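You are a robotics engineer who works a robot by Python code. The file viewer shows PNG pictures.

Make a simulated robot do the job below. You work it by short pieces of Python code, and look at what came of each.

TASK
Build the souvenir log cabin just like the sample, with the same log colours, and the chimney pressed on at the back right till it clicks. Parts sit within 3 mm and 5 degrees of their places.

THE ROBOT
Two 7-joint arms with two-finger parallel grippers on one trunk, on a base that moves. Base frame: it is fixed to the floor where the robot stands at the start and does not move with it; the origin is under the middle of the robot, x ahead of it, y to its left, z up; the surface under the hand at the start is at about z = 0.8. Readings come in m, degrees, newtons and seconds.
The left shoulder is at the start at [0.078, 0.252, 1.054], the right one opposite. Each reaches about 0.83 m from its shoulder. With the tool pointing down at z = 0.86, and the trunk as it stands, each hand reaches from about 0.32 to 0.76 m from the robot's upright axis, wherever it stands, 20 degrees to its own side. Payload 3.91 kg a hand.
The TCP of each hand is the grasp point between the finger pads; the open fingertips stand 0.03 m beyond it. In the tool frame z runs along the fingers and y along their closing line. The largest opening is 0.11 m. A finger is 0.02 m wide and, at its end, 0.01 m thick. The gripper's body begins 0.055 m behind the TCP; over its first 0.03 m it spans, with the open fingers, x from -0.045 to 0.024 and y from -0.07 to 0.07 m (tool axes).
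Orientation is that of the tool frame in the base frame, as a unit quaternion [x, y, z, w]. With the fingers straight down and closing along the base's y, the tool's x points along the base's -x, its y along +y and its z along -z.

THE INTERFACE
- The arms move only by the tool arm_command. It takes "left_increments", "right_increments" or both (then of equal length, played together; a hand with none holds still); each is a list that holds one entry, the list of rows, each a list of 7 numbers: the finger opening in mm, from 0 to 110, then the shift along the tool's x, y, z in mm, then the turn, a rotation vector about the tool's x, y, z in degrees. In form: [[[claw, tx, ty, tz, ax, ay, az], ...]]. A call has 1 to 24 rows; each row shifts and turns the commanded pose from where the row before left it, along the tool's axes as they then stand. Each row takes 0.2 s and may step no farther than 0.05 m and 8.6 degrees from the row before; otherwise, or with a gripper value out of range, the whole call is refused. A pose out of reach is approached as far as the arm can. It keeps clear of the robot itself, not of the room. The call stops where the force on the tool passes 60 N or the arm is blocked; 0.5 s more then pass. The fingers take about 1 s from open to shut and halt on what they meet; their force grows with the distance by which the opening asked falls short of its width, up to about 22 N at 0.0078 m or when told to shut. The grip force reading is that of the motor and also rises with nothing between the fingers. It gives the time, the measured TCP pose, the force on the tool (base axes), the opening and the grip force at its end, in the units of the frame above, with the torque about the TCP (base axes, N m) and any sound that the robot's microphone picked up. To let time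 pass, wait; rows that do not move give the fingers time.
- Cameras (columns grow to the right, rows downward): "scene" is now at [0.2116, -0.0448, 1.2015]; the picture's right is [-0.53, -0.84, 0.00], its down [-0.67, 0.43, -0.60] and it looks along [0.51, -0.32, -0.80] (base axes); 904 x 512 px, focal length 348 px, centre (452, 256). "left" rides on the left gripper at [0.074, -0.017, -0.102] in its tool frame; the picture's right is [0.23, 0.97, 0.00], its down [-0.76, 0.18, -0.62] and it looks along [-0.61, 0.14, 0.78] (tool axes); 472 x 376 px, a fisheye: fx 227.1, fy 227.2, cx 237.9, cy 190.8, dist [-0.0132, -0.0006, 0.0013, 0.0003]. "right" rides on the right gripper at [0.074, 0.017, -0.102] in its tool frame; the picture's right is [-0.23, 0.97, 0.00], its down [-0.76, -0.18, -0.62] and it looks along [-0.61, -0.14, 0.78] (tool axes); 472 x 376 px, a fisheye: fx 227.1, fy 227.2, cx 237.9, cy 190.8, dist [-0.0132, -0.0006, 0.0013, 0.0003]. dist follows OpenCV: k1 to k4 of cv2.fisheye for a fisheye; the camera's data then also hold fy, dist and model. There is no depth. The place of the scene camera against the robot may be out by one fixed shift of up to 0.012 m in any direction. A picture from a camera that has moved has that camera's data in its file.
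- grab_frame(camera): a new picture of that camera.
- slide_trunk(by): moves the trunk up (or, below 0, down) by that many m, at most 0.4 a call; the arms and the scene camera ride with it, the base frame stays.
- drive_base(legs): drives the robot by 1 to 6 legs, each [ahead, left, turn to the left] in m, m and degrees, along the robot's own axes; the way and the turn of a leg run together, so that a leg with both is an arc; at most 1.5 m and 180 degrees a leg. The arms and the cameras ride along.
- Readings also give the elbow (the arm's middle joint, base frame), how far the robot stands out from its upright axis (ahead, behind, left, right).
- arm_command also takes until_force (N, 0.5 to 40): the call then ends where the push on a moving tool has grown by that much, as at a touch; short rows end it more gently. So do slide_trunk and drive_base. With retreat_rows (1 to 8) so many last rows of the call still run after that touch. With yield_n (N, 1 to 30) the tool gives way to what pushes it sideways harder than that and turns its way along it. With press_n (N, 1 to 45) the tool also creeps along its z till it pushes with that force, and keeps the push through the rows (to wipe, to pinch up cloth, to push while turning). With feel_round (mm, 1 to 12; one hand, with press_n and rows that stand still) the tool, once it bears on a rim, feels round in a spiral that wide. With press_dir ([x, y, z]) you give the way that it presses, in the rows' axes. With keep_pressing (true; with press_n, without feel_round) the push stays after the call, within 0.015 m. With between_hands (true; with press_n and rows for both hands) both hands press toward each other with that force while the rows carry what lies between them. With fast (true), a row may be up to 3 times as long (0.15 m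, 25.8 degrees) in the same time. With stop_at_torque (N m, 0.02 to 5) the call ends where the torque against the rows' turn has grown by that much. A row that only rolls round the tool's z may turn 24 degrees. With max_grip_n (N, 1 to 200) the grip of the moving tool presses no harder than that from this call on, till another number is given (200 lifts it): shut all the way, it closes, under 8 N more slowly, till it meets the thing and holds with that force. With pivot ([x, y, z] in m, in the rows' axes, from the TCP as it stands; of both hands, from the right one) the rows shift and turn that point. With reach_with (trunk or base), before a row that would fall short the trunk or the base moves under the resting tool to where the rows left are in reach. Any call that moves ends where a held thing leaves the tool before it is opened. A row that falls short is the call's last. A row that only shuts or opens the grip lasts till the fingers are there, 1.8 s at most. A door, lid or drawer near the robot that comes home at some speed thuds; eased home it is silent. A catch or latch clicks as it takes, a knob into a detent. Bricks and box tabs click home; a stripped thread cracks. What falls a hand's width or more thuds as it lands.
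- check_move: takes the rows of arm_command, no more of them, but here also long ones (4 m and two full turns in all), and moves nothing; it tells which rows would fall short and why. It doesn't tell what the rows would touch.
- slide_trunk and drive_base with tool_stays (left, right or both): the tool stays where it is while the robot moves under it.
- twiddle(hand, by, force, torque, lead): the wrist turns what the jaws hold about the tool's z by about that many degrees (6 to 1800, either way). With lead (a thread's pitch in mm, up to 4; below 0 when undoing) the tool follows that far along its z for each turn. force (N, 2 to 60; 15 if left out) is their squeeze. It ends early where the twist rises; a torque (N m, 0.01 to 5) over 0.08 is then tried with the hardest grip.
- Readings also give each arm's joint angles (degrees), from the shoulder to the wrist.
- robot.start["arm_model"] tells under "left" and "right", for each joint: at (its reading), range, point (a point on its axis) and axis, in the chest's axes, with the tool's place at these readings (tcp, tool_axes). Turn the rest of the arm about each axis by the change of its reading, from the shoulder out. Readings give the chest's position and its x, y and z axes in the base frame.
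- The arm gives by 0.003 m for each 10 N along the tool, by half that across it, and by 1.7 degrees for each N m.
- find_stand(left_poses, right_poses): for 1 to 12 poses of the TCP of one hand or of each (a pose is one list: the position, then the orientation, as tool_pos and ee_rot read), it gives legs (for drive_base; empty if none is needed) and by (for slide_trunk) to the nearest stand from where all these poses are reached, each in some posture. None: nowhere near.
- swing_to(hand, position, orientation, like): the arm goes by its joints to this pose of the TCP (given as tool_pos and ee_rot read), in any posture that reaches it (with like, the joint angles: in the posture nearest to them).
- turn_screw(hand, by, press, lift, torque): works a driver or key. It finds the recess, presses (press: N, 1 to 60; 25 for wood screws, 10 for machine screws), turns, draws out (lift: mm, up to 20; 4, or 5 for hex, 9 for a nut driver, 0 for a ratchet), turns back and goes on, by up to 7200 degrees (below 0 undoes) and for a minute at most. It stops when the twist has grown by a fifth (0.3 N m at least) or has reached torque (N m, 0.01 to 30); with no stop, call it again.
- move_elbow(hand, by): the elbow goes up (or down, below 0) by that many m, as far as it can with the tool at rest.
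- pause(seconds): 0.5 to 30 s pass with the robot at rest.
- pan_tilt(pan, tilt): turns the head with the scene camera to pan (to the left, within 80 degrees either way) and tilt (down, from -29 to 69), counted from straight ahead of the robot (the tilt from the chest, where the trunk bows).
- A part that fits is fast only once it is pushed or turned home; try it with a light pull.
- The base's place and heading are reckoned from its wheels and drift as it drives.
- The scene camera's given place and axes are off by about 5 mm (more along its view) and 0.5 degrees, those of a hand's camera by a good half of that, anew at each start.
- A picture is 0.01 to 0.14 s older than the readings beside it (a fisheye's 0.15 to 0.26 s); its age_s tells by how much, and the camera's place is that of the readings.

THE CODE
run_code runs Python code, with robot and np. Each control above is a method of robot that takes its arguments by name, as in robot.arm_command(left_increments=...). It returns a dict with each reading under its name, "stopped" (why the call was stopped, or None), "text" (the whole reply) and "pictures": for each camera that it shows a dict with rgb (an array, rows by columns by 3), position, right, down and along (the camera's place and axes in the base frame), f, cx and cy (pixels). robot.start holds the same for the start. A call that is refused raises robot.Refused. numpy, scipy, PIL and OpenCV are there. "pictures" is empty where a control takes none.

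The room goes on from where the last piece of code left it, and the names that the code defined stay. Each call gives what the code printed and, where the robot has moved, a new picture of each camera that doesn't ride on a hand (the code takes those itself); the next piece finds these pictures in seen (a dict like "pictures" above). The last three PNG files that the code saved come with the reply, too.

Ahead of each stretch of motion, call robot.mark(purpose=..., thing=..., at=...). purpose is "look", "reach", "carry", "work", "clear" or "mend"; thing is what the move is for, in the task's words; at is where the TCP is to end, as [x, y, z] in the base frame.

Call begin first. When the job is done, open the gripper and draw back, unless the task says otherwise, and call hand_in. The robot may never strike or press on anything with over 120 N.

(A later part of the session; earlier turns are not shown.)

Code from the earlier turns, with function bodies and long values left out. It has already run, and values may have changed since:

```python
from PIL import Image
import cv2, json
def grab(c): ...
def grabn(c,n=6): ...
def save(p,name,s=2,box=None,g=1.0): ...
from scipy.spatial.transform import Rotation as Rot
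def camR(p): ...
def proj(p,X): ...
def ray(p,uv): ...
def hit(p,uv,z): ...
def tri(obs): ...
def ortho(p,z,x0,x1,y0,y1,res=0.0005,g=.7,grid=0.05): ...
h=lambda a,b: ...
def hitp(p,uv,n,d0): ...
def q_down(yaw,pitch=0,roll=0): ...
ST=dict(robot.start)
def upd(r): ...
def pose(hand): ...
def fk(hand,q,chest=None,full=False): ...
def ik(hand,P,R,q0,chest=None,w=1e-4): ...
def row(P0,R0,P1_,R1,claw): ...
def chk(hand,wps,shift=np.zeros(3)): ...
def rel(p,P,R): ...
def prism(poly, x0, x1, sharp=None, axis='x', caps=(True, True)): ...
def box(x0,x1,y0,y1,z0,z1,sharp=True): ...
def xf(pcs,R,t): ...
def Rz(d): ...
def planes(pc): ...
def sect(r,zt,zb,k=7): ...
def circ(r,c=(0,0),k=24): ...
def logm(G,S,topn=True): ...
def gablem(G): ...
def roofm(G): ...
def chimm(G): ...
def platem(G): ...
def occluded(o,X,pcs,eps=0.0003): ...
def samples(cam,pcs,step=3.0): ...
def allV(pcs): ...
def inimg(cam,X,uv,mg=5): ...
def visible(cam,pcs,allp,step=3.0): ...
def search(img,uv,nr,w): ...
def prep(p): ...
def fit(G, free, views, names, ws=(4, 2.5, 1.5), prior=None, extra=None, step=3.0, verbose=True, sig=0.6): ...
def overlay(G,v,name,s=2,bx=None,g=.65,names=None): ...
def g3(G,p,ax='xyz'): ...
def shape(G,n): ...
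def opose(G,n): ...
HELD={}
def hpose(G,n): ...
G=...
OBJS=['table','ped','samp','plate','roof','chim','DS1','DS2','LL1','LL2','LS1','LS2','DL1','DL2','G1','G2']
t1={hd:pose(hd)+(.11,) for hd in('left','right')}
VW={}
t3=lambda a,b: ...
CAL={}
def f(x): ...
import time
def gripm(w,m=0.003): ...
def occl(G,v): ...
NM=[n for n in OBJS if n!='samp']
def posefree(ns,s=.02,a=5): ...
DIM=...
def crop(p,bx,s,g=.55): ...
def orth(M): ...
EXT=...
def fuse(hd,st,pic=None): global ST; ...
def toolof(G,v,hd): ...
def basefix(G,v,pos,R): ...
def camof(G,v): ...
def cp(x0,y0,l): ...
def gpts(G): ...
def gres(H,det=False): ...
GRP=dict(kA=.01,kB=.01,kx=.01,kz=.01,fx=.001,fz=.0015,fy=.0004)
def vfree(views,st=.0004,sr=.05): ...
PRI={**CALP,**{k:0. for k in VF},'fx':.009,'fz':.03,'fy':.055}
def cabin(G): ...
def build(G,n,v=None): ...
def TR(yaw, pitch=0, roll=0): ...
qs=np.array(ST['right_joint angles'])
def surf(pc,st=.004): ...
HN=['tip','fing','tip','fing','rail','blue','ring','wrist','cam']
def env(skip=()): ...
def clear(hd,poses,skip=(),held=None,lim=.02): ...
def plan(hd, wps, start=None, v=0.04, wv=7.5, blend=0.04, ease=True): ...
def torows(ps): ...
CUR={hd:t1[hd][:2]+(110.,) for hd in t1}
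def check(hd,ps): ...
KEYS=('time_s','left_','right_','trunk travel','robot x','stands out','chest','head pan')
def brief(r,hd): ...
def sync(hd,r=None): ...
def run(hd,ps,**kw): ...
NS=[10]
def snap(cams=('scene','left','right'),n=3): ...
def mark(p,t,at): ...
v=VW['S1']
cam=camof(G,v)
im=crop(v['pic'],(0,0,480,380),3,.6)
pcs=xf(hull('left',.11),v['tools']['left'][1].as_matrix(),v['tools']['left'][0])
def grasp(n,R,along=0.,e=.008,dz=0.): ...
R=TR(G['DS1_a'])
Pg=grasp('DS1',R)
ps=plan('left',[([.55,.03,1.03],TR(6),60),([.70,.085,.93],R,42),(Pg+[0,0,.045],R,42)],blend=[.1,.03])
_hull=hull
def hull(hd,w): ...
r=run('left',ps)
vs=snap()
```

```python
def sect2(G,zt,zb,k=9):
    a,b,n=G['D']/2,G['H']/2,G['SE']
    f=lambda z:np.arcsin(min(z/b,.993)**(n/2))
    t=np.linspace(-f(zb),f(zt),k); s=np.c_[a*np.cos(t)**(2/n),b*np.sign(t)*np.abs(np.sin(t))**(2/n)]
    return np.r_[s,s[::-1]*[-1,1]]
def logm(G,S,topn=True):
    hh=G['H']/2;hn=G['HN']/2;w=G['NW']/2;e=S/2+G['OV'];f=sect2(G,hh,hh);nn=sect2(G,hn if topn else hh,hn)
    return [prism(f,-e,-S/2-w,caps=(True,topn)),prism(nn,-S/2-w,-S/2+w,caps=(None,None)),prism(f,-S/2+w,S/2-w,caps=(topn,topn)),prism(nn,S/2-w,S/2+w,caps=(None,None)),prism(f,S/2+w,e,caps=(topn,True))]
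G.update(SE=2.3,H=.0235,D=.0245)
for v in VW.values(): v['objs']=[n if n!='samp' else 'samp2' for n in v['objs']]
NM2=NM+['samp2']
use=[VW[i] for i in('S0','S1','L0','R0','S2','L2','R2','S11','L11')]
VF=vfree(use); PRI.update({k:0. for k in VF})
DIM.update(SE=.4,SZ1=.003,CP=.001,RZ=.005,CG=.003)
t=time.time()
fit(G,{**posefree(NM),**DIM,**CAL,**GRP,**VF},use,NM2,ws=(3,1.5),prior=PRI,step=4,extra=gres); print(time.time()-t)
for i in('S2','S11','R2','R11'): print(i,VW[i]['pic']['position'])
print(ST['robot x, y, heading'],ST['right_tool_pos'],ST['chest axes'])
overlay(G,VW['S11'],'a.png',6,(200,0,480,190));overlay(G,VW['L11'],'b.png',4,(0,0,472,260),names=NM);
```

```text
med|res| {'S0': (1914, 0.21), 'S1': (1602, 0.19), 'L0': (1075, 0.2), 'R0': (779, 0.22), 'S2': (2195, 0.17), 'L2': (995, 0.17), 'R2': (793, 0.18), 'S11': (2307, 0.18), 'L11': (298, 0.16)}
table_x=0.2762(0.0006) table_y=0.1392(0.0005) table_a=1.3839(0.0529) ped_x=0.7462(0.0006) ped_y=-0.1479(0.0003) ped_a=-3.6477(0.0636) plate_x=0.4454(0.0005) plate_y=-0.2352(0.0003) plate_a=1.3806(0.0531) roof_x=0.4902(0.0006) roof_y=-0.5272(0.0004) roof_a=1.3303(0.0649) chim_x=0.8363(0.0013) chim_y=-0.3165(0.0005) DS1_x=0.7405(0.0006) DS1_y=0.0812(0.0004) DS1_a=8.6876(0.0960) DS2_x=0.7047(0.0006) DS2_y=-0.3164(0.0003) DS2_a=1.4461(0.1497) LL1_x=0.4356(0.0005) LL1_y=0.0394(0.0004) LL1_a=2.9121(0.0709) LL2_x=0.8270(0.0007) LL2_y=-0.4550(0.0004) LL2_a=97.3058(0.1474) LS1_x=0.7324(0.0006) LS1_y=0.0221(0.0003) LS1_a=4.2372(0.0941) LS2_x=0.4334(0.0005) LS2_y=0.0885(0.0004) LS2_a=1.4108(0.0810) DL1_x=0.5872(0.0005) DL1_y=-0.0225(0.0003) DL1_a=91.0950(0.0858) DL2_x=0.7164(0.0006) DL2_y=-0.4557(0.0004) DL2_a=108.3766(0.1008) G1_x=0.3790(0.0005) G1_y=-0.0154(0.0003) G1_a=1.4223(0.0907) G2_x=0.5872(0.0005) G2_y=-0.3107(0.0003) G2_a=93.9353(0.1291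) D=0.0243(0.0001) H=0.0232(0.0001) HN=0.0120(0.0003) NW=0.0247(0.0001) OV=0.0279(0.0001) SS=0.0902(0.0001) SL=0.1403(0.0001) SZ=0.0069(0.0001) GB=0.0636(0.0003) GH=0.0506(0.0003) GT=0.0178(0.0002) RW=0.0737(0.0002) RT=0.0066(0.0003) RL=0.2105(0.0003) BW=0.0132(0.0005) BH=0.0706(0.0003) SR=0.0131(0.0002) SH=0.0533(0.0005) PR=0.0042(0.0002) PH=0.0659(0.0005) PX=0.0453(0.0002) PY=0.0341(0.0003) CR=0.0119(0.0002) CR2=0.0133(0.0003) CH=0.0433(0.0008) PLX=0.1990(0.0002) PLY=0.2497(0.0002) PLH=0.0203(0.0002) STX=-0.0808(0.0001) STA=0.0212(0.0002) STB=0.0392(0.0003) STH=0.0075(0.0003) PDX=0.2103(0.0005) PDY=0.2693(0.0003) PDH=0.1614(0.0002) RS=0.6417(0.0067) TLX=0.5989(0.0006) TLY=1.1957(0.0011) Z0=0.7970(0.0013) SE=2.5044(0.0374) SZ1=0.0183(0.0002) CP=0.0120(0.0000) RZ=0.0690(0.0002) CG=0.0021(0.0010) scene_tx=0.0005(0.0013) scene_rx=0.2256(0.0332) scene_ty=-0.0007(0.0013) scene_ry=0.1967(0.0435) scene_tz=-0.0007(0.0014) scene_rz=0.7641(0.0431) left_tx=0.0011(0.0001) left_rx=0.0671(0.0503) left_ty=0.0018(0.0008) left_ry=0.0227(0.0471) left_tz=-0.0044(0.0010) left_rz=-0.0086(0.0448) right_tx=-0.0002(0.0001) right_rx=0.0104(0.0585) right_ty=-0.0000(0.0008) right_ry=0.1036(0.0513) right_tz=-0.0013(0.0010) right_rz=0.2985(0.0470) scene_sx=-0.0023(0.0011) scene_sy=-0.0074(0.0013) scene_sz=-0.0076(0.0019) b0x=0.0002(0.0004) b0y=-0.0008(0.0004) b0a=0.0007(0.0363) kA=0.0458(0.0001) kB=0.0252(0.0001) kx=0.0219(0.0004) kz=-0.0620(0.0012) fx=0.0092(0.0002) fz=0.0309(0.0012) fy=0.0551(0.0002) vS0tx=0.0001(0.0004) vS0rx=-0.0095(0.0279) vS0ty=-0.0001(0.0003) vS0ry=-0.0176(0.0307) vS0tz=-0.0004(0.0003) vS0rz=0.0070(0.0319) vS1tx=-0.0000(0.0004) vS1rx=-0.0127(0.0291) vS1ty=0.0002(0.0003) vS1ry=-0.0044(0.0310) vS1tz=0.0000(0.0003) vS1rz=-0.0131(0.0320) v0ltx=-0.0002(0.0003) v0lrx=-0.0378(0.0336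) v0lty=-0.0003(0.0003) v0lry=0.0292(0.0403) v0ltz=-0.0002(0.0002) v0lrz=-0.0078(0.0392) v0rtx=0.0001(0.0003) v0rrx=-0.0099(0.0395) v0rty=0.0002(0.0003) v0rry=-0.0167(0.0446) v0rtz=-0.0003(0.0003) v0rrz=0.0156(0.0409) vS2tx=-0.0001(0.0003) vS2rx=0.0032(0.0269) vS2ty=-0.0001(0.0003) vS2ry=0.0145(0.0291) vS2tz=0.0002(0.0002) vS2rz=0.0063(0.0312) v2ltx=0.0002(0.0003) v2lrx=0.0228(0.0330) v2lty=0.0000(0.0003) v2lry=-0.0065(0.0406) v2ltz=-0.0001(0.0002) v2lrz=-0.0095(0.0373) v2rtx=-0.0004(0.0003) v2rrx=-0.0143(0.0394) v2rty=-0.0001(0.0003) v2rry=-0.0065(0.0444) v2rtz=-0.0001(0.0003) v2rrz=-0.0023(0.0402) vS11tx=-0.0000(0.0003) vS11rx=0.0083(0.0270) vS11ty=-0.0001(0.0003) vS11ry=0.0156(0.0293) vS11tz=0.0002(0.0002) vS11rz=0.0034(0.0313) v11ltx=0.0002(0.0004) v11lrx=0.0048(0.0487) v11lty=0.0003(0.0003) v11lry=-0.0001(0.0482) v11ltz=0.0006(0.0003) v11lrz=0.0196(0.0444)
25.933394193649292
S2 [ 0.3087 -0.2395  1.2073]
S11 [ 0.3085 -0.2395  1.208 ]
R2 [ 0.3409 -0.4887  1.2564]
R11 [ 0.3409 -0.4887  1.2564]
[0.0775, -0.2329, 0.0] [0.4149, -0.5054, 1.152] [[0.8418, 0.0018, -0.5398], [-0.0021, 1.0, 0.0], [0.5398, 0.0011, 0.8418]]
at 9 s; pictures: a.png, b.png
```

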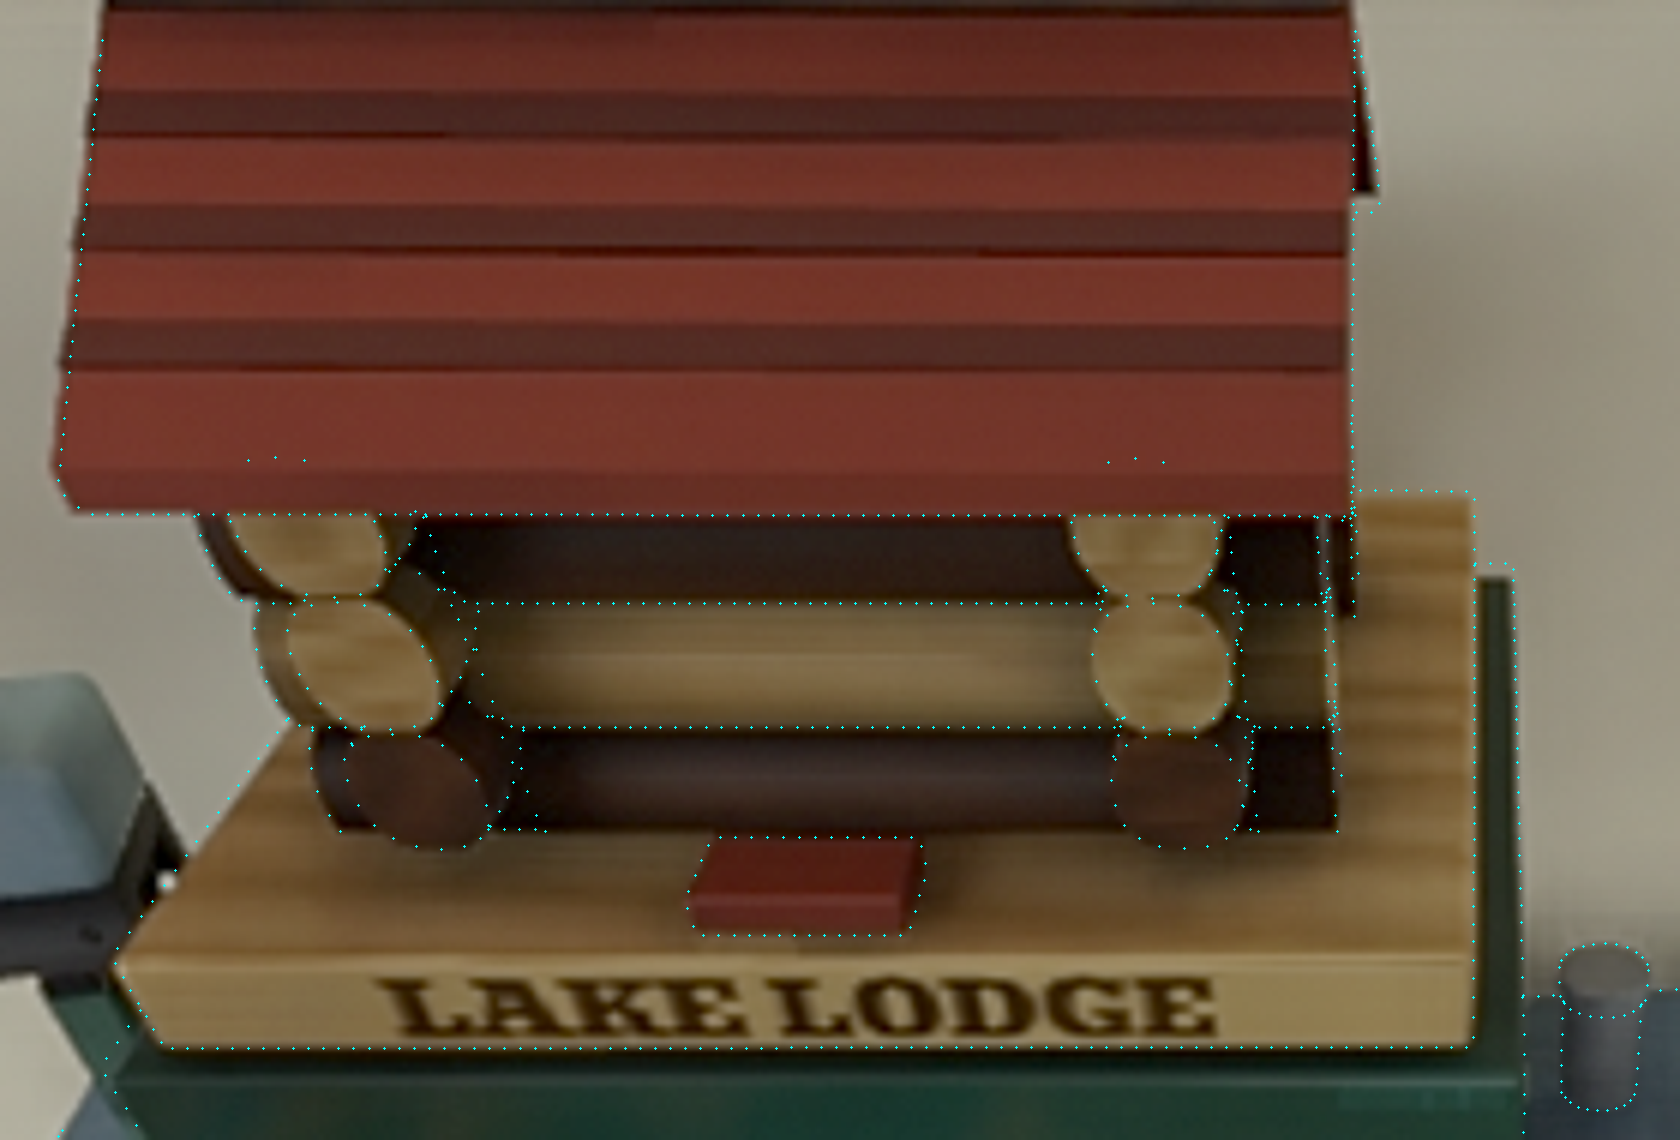

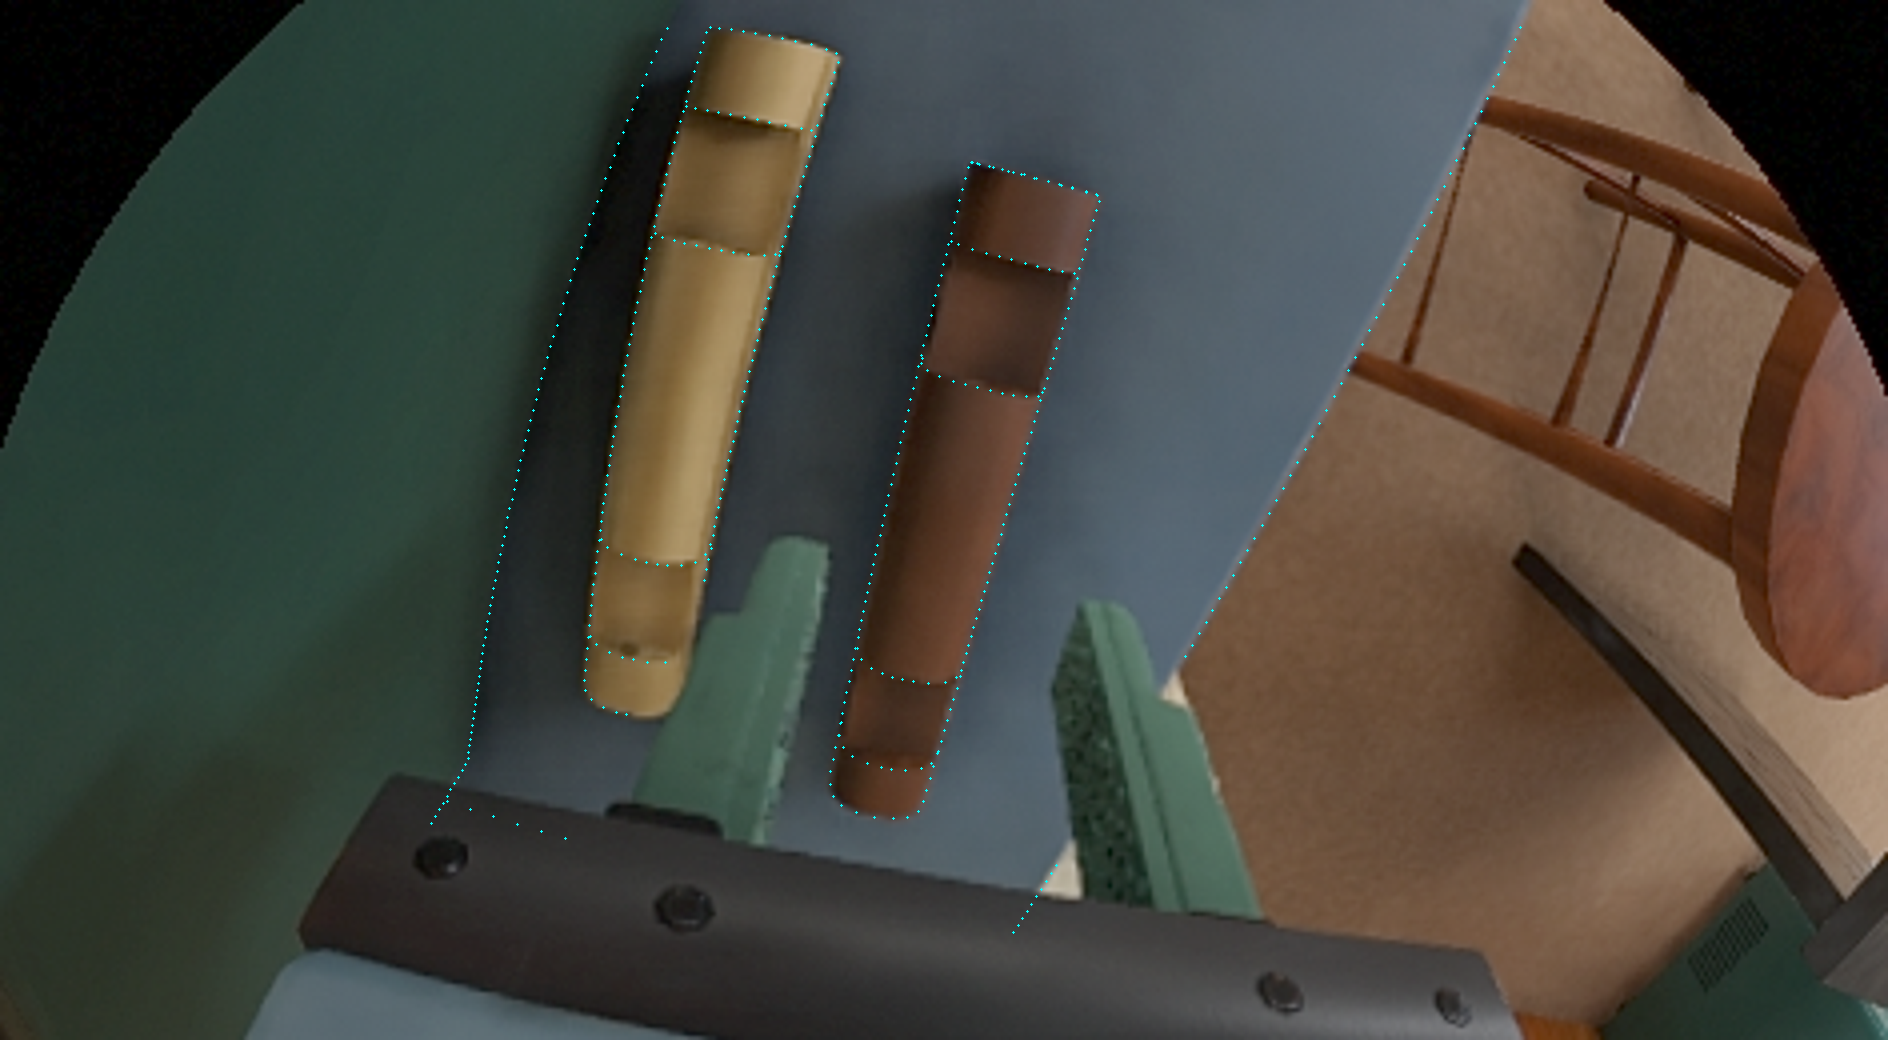

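```python
def corr(hd,v):
    P,R=toolof(G,v,hd); CUR[hd]=(P,Rot.from_matrix(R),CUR[hd][2])
def grip_to(hd,Pg,R,w,via=(),v=.02,**kw):
    ps=plan(hd,list(via)+[(Pg,R,w)],v=v); ps.append((Pg,R,0.)); return run(hd,ps,**kw)
def take(hd,n):
    Ro,c=opose(G,n); P,R,_=CUR[hd]; Rm=R.as_matrix(); HELD['h'+n]=(hd,Rm.T@Ro,Rm.T@(c-P)); OBJS[OBJS.index(n)]='h'+n
    for a in 'xyz': G['h'+n+'_t'+a]=0.;G['h'+n+'_r'+a]=0.
def hfree(n,st=.002,sr=(2,2,2)):
    d={'h'+n+'_t'+a:st for a in 'xyz'}; d.update({'h'+n+'_r'+a:s for a,s in zip('xyz',sr)}); return d
def hshow(n):
    R,t=hpose(G,'h'+n); print('in hand mm',(t*1000).round(2),'axes x',R[:,0].round(3),'z',R[:,2].round(3))
corr('left',VW['L11'])
R=TR(G['DS1_a']); Pg=grasp('DS1',R,e=.008)
mark('reach','dark short log',Pg)
r=grip_to('left',Pg,R,42)
take('left','DS1'); vs=snap(('left',))
fit(G,{**hfree('DS1'),**vfree(vs,.0007,.1)},vs,['hDS1','LS1','table'],ws=(3,1.5),step=2); hshow('DS1')
overlay(G,vs[0],'b.png',4,(0,0,472,260));
```

```text
t 11.0 stop None pos [0.7417, 0.0812, 0.8311] F [0.3, 0.5, 0.1] M [0.0, -0.01, 0.0] w 0.0229 g 21.5 q [120.4, 33.9, -92.3, 58.5, 90.3, -86.0, 32.9] chest [0.1406, -0.2318, 1.0651] left joints allow a turn about the tool's z of: [200.0, -140.0]
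   err mm [0.6 0.6 0. ] deg [-0.06 -0.   -0.24] spread [[-0.7, -0.1, -1.1], [0.6, -0.6, -0.0], [0.2, 0.2, 0.5]]
views ['L12']
med|res| {'L12': (474, 0.17)}
hDS1_tx=0.0003(0.0001) hDS1_ty=0.0003(0.0001) hDS1_tz=-0.0003(0.0005) hDS1_rx=1.1630(1.6450) hDS1_ry=-0.2799(0.3584) hDS1_rz=-0.4301(0.1150) v12ltx=0.0003(0.0001) v12lrx=-0.0366(0.0830) v12lty=-0.0009(0.0001) v12lry=0.0056(0.0751) v12ltz=-0.0002(0.0001) v12lrz=-0.0191(0.0421)
in hand mm [ 0.96 -0.15 22.24] axes x [-1.    -0.003 -0.005] z [ 0.005 -0.021 -1.   ]
at 11 s; pictures: scene, b.png
```

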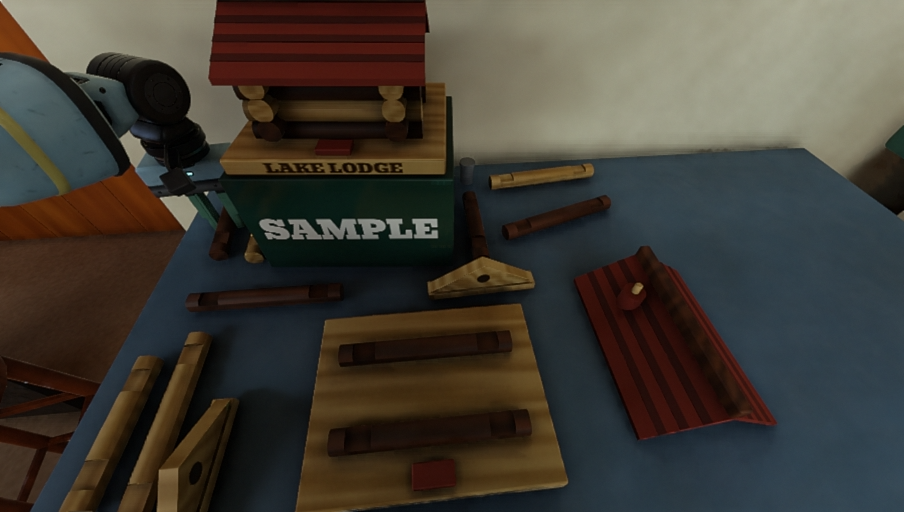

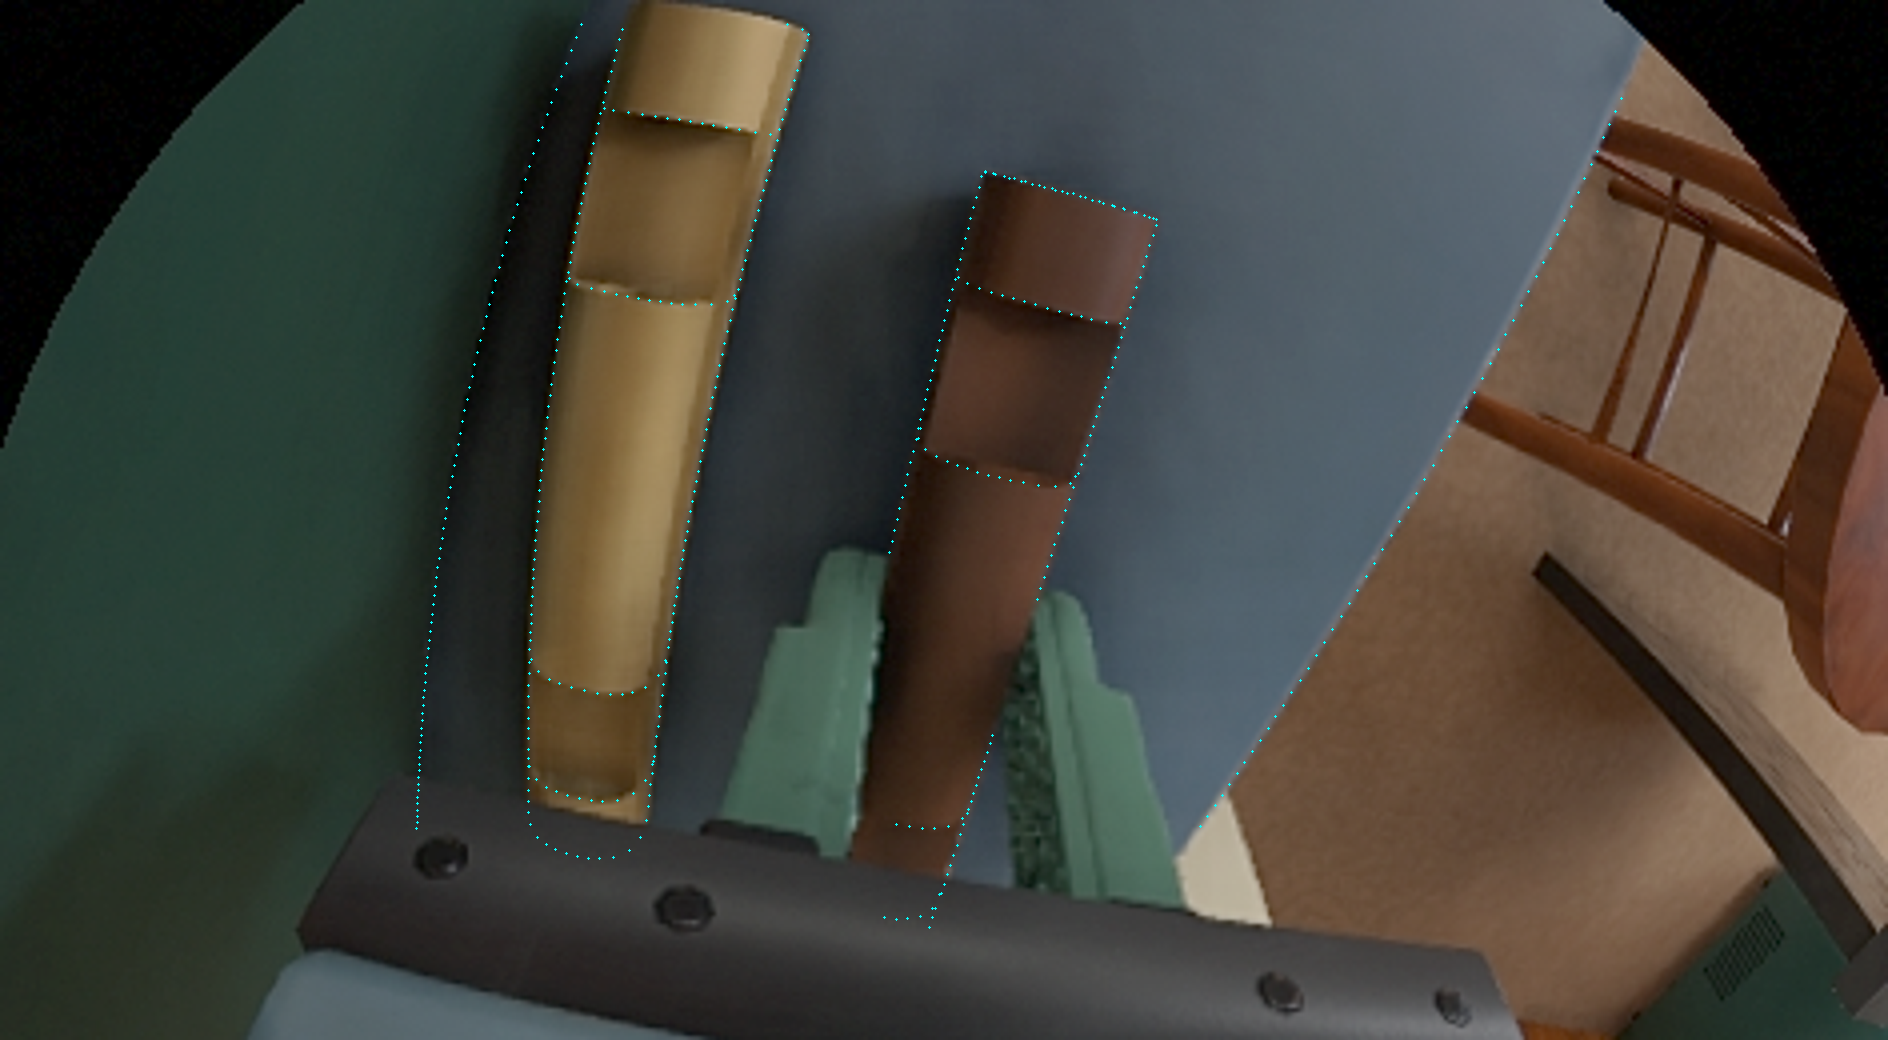

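```python
_gripm=gripm
def gripm(w,m=.003): return _gripm(w,m)+[box(-.02,.02,-.057-m,.057+m,-.08,-.054+m)]
def seat(k,s,flip=0):
    # course k (1..5), side s (+1 left or back); gives the part's pose
    Rp,c=opose(G,'plate'); z=G['SZ1']+(k-1)*G['CP']
    if k%2: return Rp@Rz(flip),c+Rp@[0,s*.07,z]
    return Rp@Rz(flip),c+Rp@[s*.045,0,z]
def toolfor(n,Ro,c):
    R,t=hpose(G,'h'+n); Rt=Ro@R.T; return c-Rt@t,Rot.from_matrix(Rt)
def go(hd,wps,tail=(),held=None,skip=(),minc=3.,blend=.04,v=.04,**kw):
    ps=plan(hd,wps,blend=blend,v=v); wd=ST[hd+'_gripper_width']*1000
    cl=clear(hd,[(p,r,max(c,wd) if held else c) for p,r,c in ps[1:]],skip=skip,held=held,lim=.03); ck=check(hd,ps+list(tail)); print(len(ps)-1,cl,ck)
    if not ck.startswith('every row') or any(c[0]<minc for c in cl.values()): print('NOT RUN'); return None
    return run(hd,ps,**kw)
corr('left',VW['L12']); G['hDS1_rx']=0
Pt,Rt=toolfor('DS1',*seat(1,1)); P,R,_=CUR['left']
mark('carry','dark short log',Pt)
r=go('left',[(P+[-.005,0,.075],R,0),([.58,.06,.915],R,0),(Pt+[0,0,.06],Rt,0),(Pt+[0,0,.02],Rt,0)],tail=[(Pt,Rt,0)],held='hDS1',blend=[.03,.07,.02])
if r:
    vs=snap(('scene','left'))
    fit(G,{**hfree('DS1'),**vfree(vs,.001,.1)},vs,['hDS1','plate','table','DL1','G2','roof'],ws=(3,1.5),step=2); hshow('DS1')
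    overlay(G,vs[0],'a.png');overlay(G,vs[1],'b.png',4,(0,0,472,260));
```

```text
15 {'table': (17.3, 'held', 0), 'LS1': (26.0, 'tip', 0), 'ped': (17.6, 'rail', 4), 'plate': (10.9, 'held', 14)} every row is in reach
t 14.5 stop None pos [0.4443, -0.1664, 0.8781] F [0.1, -0.3, -0.3] M [0.02, 0.0, -0.04] w 0.0229 g 21.9 q [127.0, 26.3, -91.7, 126.1, 93.7, -88.0, 101.4] chest [0.1406, -0.2319, 1.065] left joints allow a turn about the tool's z of: [270.0, -70.0]
   err mm [ 0.  -0.8 -0.5] deg [0.2  0.21 0.31] spread [[-0.3, 0.0, -0.1], [-0.5, -0.5, 0.8], [0.3, 0.1, -0.2]]
views ['S13', 'L13']
med|res| {'S13': (1257, 0.14), 'L13': (838, 0.21)}
hDS1_tx=0.0003(0.0001) hDS1_ty=0.0004(0.0001) hDS1_tz=-0.0006(0.0005) hDS1_rx=-0.1566(1.6328) hDS1_ry=-0.4420(0.2917) hDS1_rz=-0.4516(0.1177) vS13tx=0.0001(0.0002) vS13rx=0.0111(0.0137) vS13ty=-0.0001(0.0001) vS13ry=0.0180(0.0258) vS13tz=0.0002(0.0001) vS13rz=-0.0121(0.0149) v13ltx=0.0007(0.0001) v13lrx=0.0195(0.0382) v13lty=-0.0004(0.0001) v13lry=0.0422(0.0558) v13ltz=0.0011(0.0001) v13lrz=-0.1526(0.0267)
in hand mm [ 0.93 -0.09 21.88] axes x [-1.    -0.004 -0.008] z [ 0.008  0.002 -1.   ]
at 14 s; pictures: scene, a.png, b.png
```

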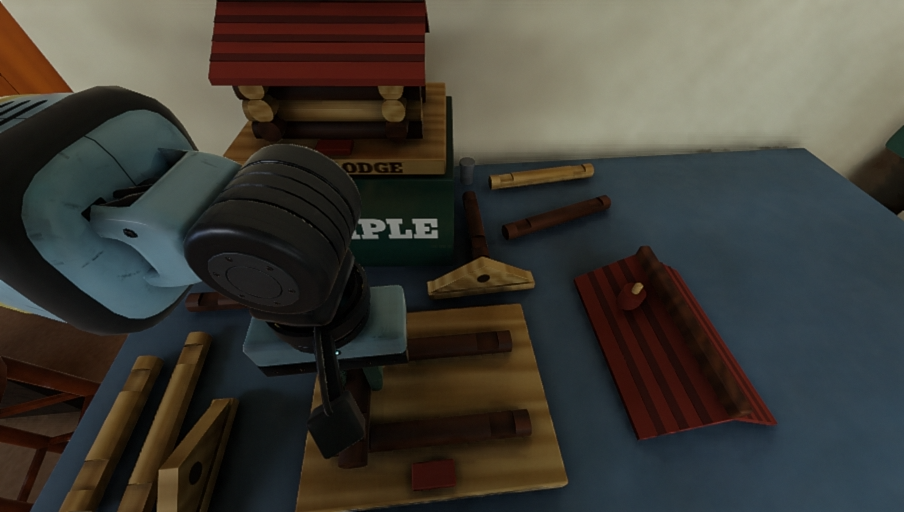

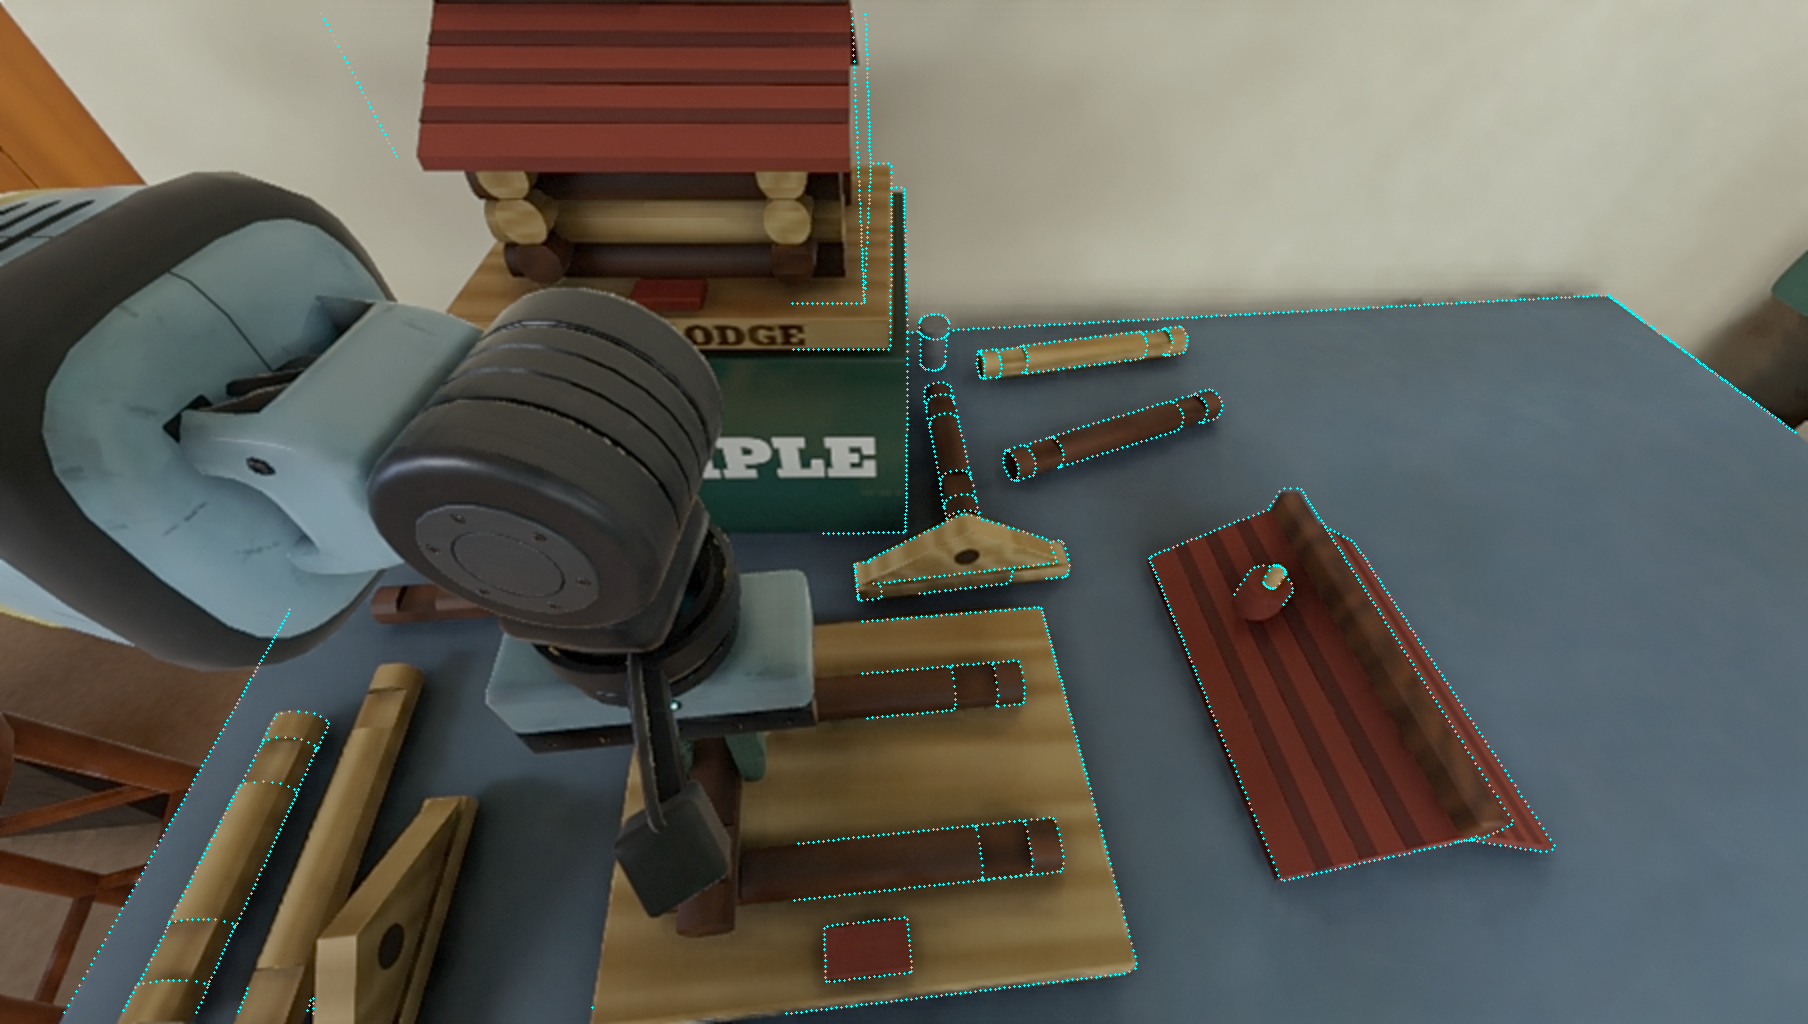

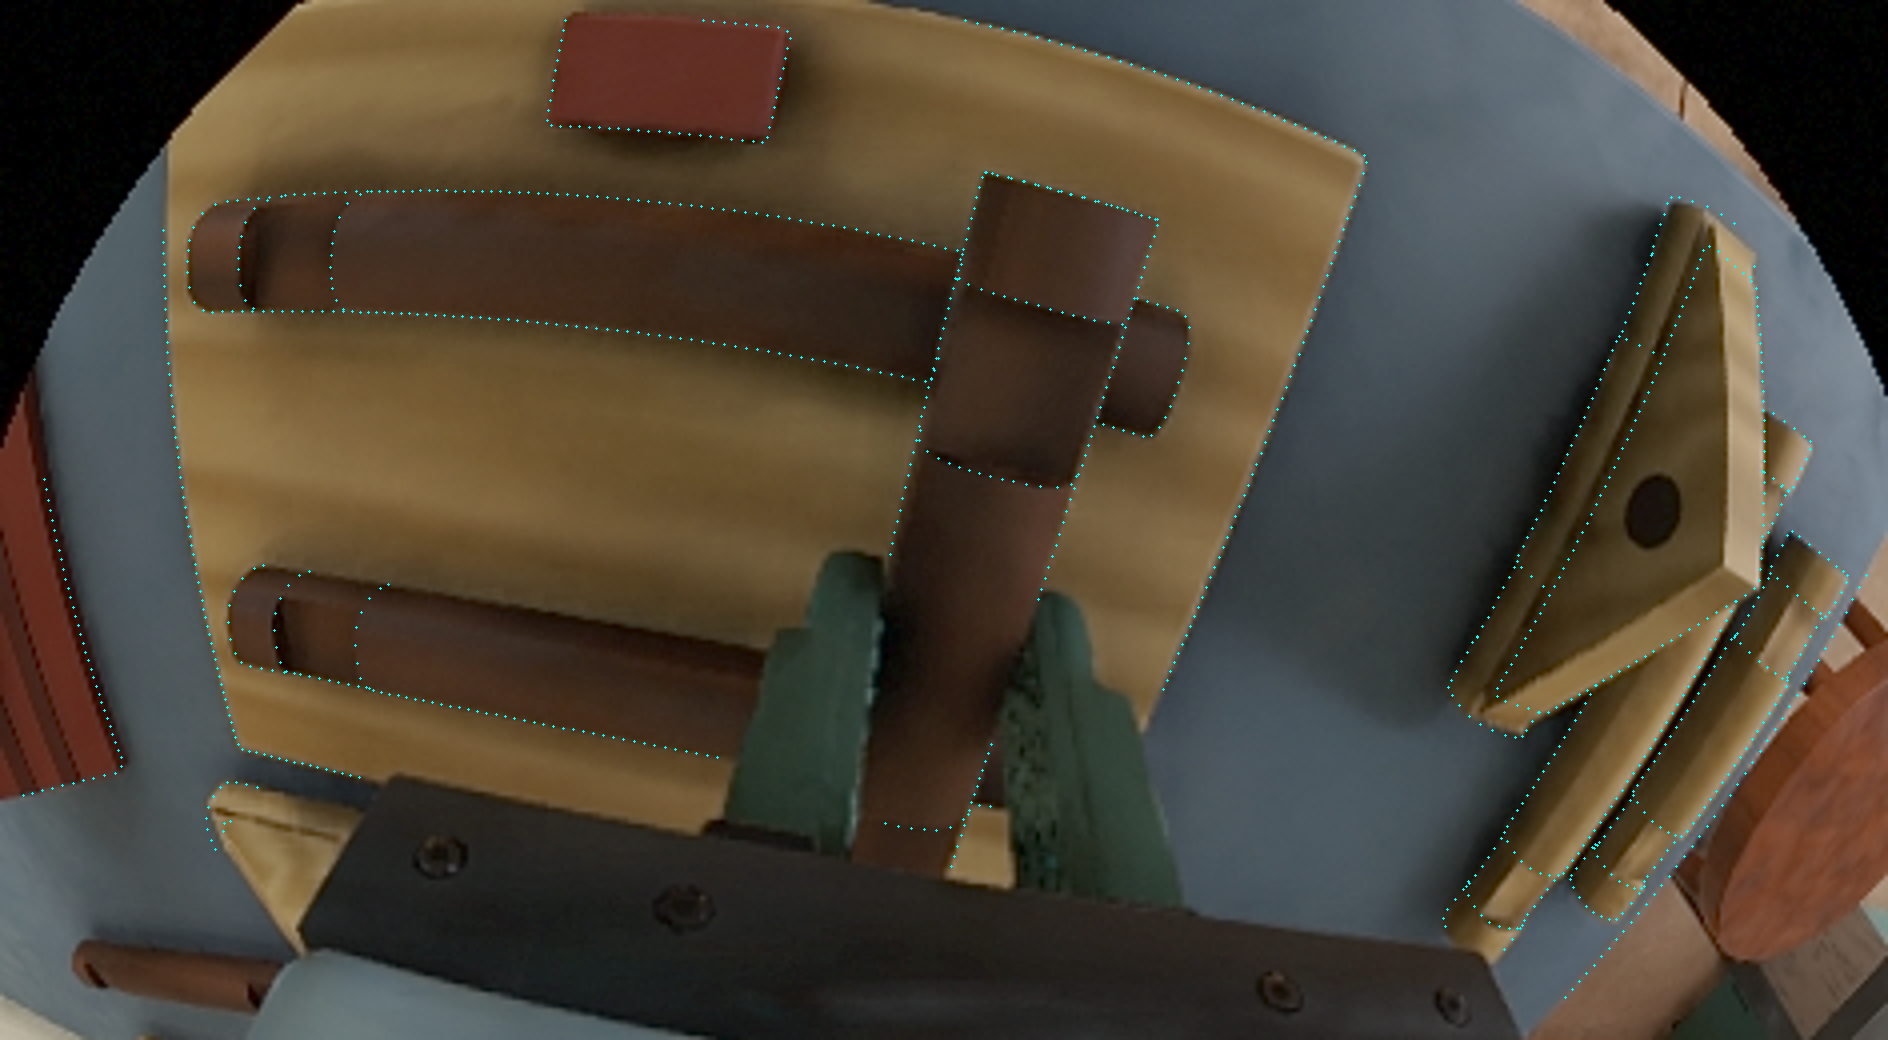

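```python
def hworld(hd,n):
    R,t=hpose(G,'h'+n); P,Rt,_=CUR[hd]; return Rt.as_matrix()@R,P+Rt.apply(t)
def offs(hd,n,st):
    R,c=hworld(hd,n); print('part - seat mm',((c-st[1])*1000).round(2),'deg',Rot.from_matrix(R@st[0].T).as_rotvec(degrees=True).round(2))
def lower(hd,n,st,over=.0015,force=4,h0=.013):
    offs(hd,n,st); Pt,Rt=toolfor(n,*st)
    ps=[CUR[hd]]+[(Pt+[0,0,z],Rt,0.) for z in [h0]+[z for z in(.0095,.0065,.004,.002,.0005) if z<h0]+[-over/2,-over]]
    return run(hd,ps,until_force=force)
def look(hd,n,names,cams=None,show=True,sr=(2,2,2),ws=(3,1.5)):
    vs=snap(cams or (hd,)); fr=vfree(vs,.001,.15)
    if n: fr.update(hfree(n,sr=sr))
    fit(G,fr,vs,(['h'+n] if n else [])+names,ws=ws,step=2)
    if n: hshow(n)
    v=[v for v in vs if v['cam']==hd][0]; corr(hd,v)
    if show: overlay(G,v,'b.png',4,(0,0,472,260),names=[o for o in OBJS if o!='samp'])
    return vs
corr('left',VW['L13']); G['hDS1_rx']=0; G['hDS1_ry']*=.5
r=lower('left','DS1',seat(1,1))
vs=look('left','DS1',['plate']); offs('left','DS1',seat(1,1))
```

```text
part - seat mm [ 0.68 -1.11 20.98] deg [0.22 0.31 0.14]
t 16.5 stop stopped in row 7 (left hand): the force on the tool changed by as much as was asked; the commanded pose now lies on the row's line, as far along as the tool got pos [0.4442, -0.1653, 0.8596] F [-0.5, 0.1, -0.5] M [-0.05, 0.02, 0.01] w 0.0229 g 21.4 q [125.1, 26.4, -93.3, 126.7, 90.4, -87.0, 101.5] chest [0.1406, -0.2318, 1.065] left joints allow a turn about the tool's z of: [270.0, -70.0] stopped in row 7 (left hand): the force on the tool changed by as much as was asked; the commanded pose now lies on the row's line, as far along as the tool got
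   err mm [0.1 0.  3.7] deg [ 0.17 -0.23 -0.22] spread [[-1.2, 0.1, -0.3], [-0.6, -0.2, -0.0], [0.7, 0.0, 0.2]]
views ['L14']
med|res| {'L14': (722, 0.18)}
v14ltx=-0.0002(0.0001) v14lrx=-0.1232(0.0594) v14lty=-0.0002(0.0001) v14lry=0.0721(0.0702) v14ltz=-0.0006(0.0001) v14lrz=-0.1749(0.0294) hDS1_tx=0.0003(0.0001) hDS1_ty=0.0004(0.0001) hDS1_tz=-0.0013(0.0005) hDS1_rx=-1.0303(1.6766) hDS1_ry=-0.5924(0.3470) hDS1_rz=-0.4087(0.1488)
in hand mm [ 0.94 -0.12 21.19] axes x [-1.    -0.003 -0.011] z [ 0.01   0.017 -1.   ]
part - seat mm [-0.07 -0.19  2.31] deg [-0.97 -0.56 -0.35]
at 16 s; pictures: scene, b.png
```

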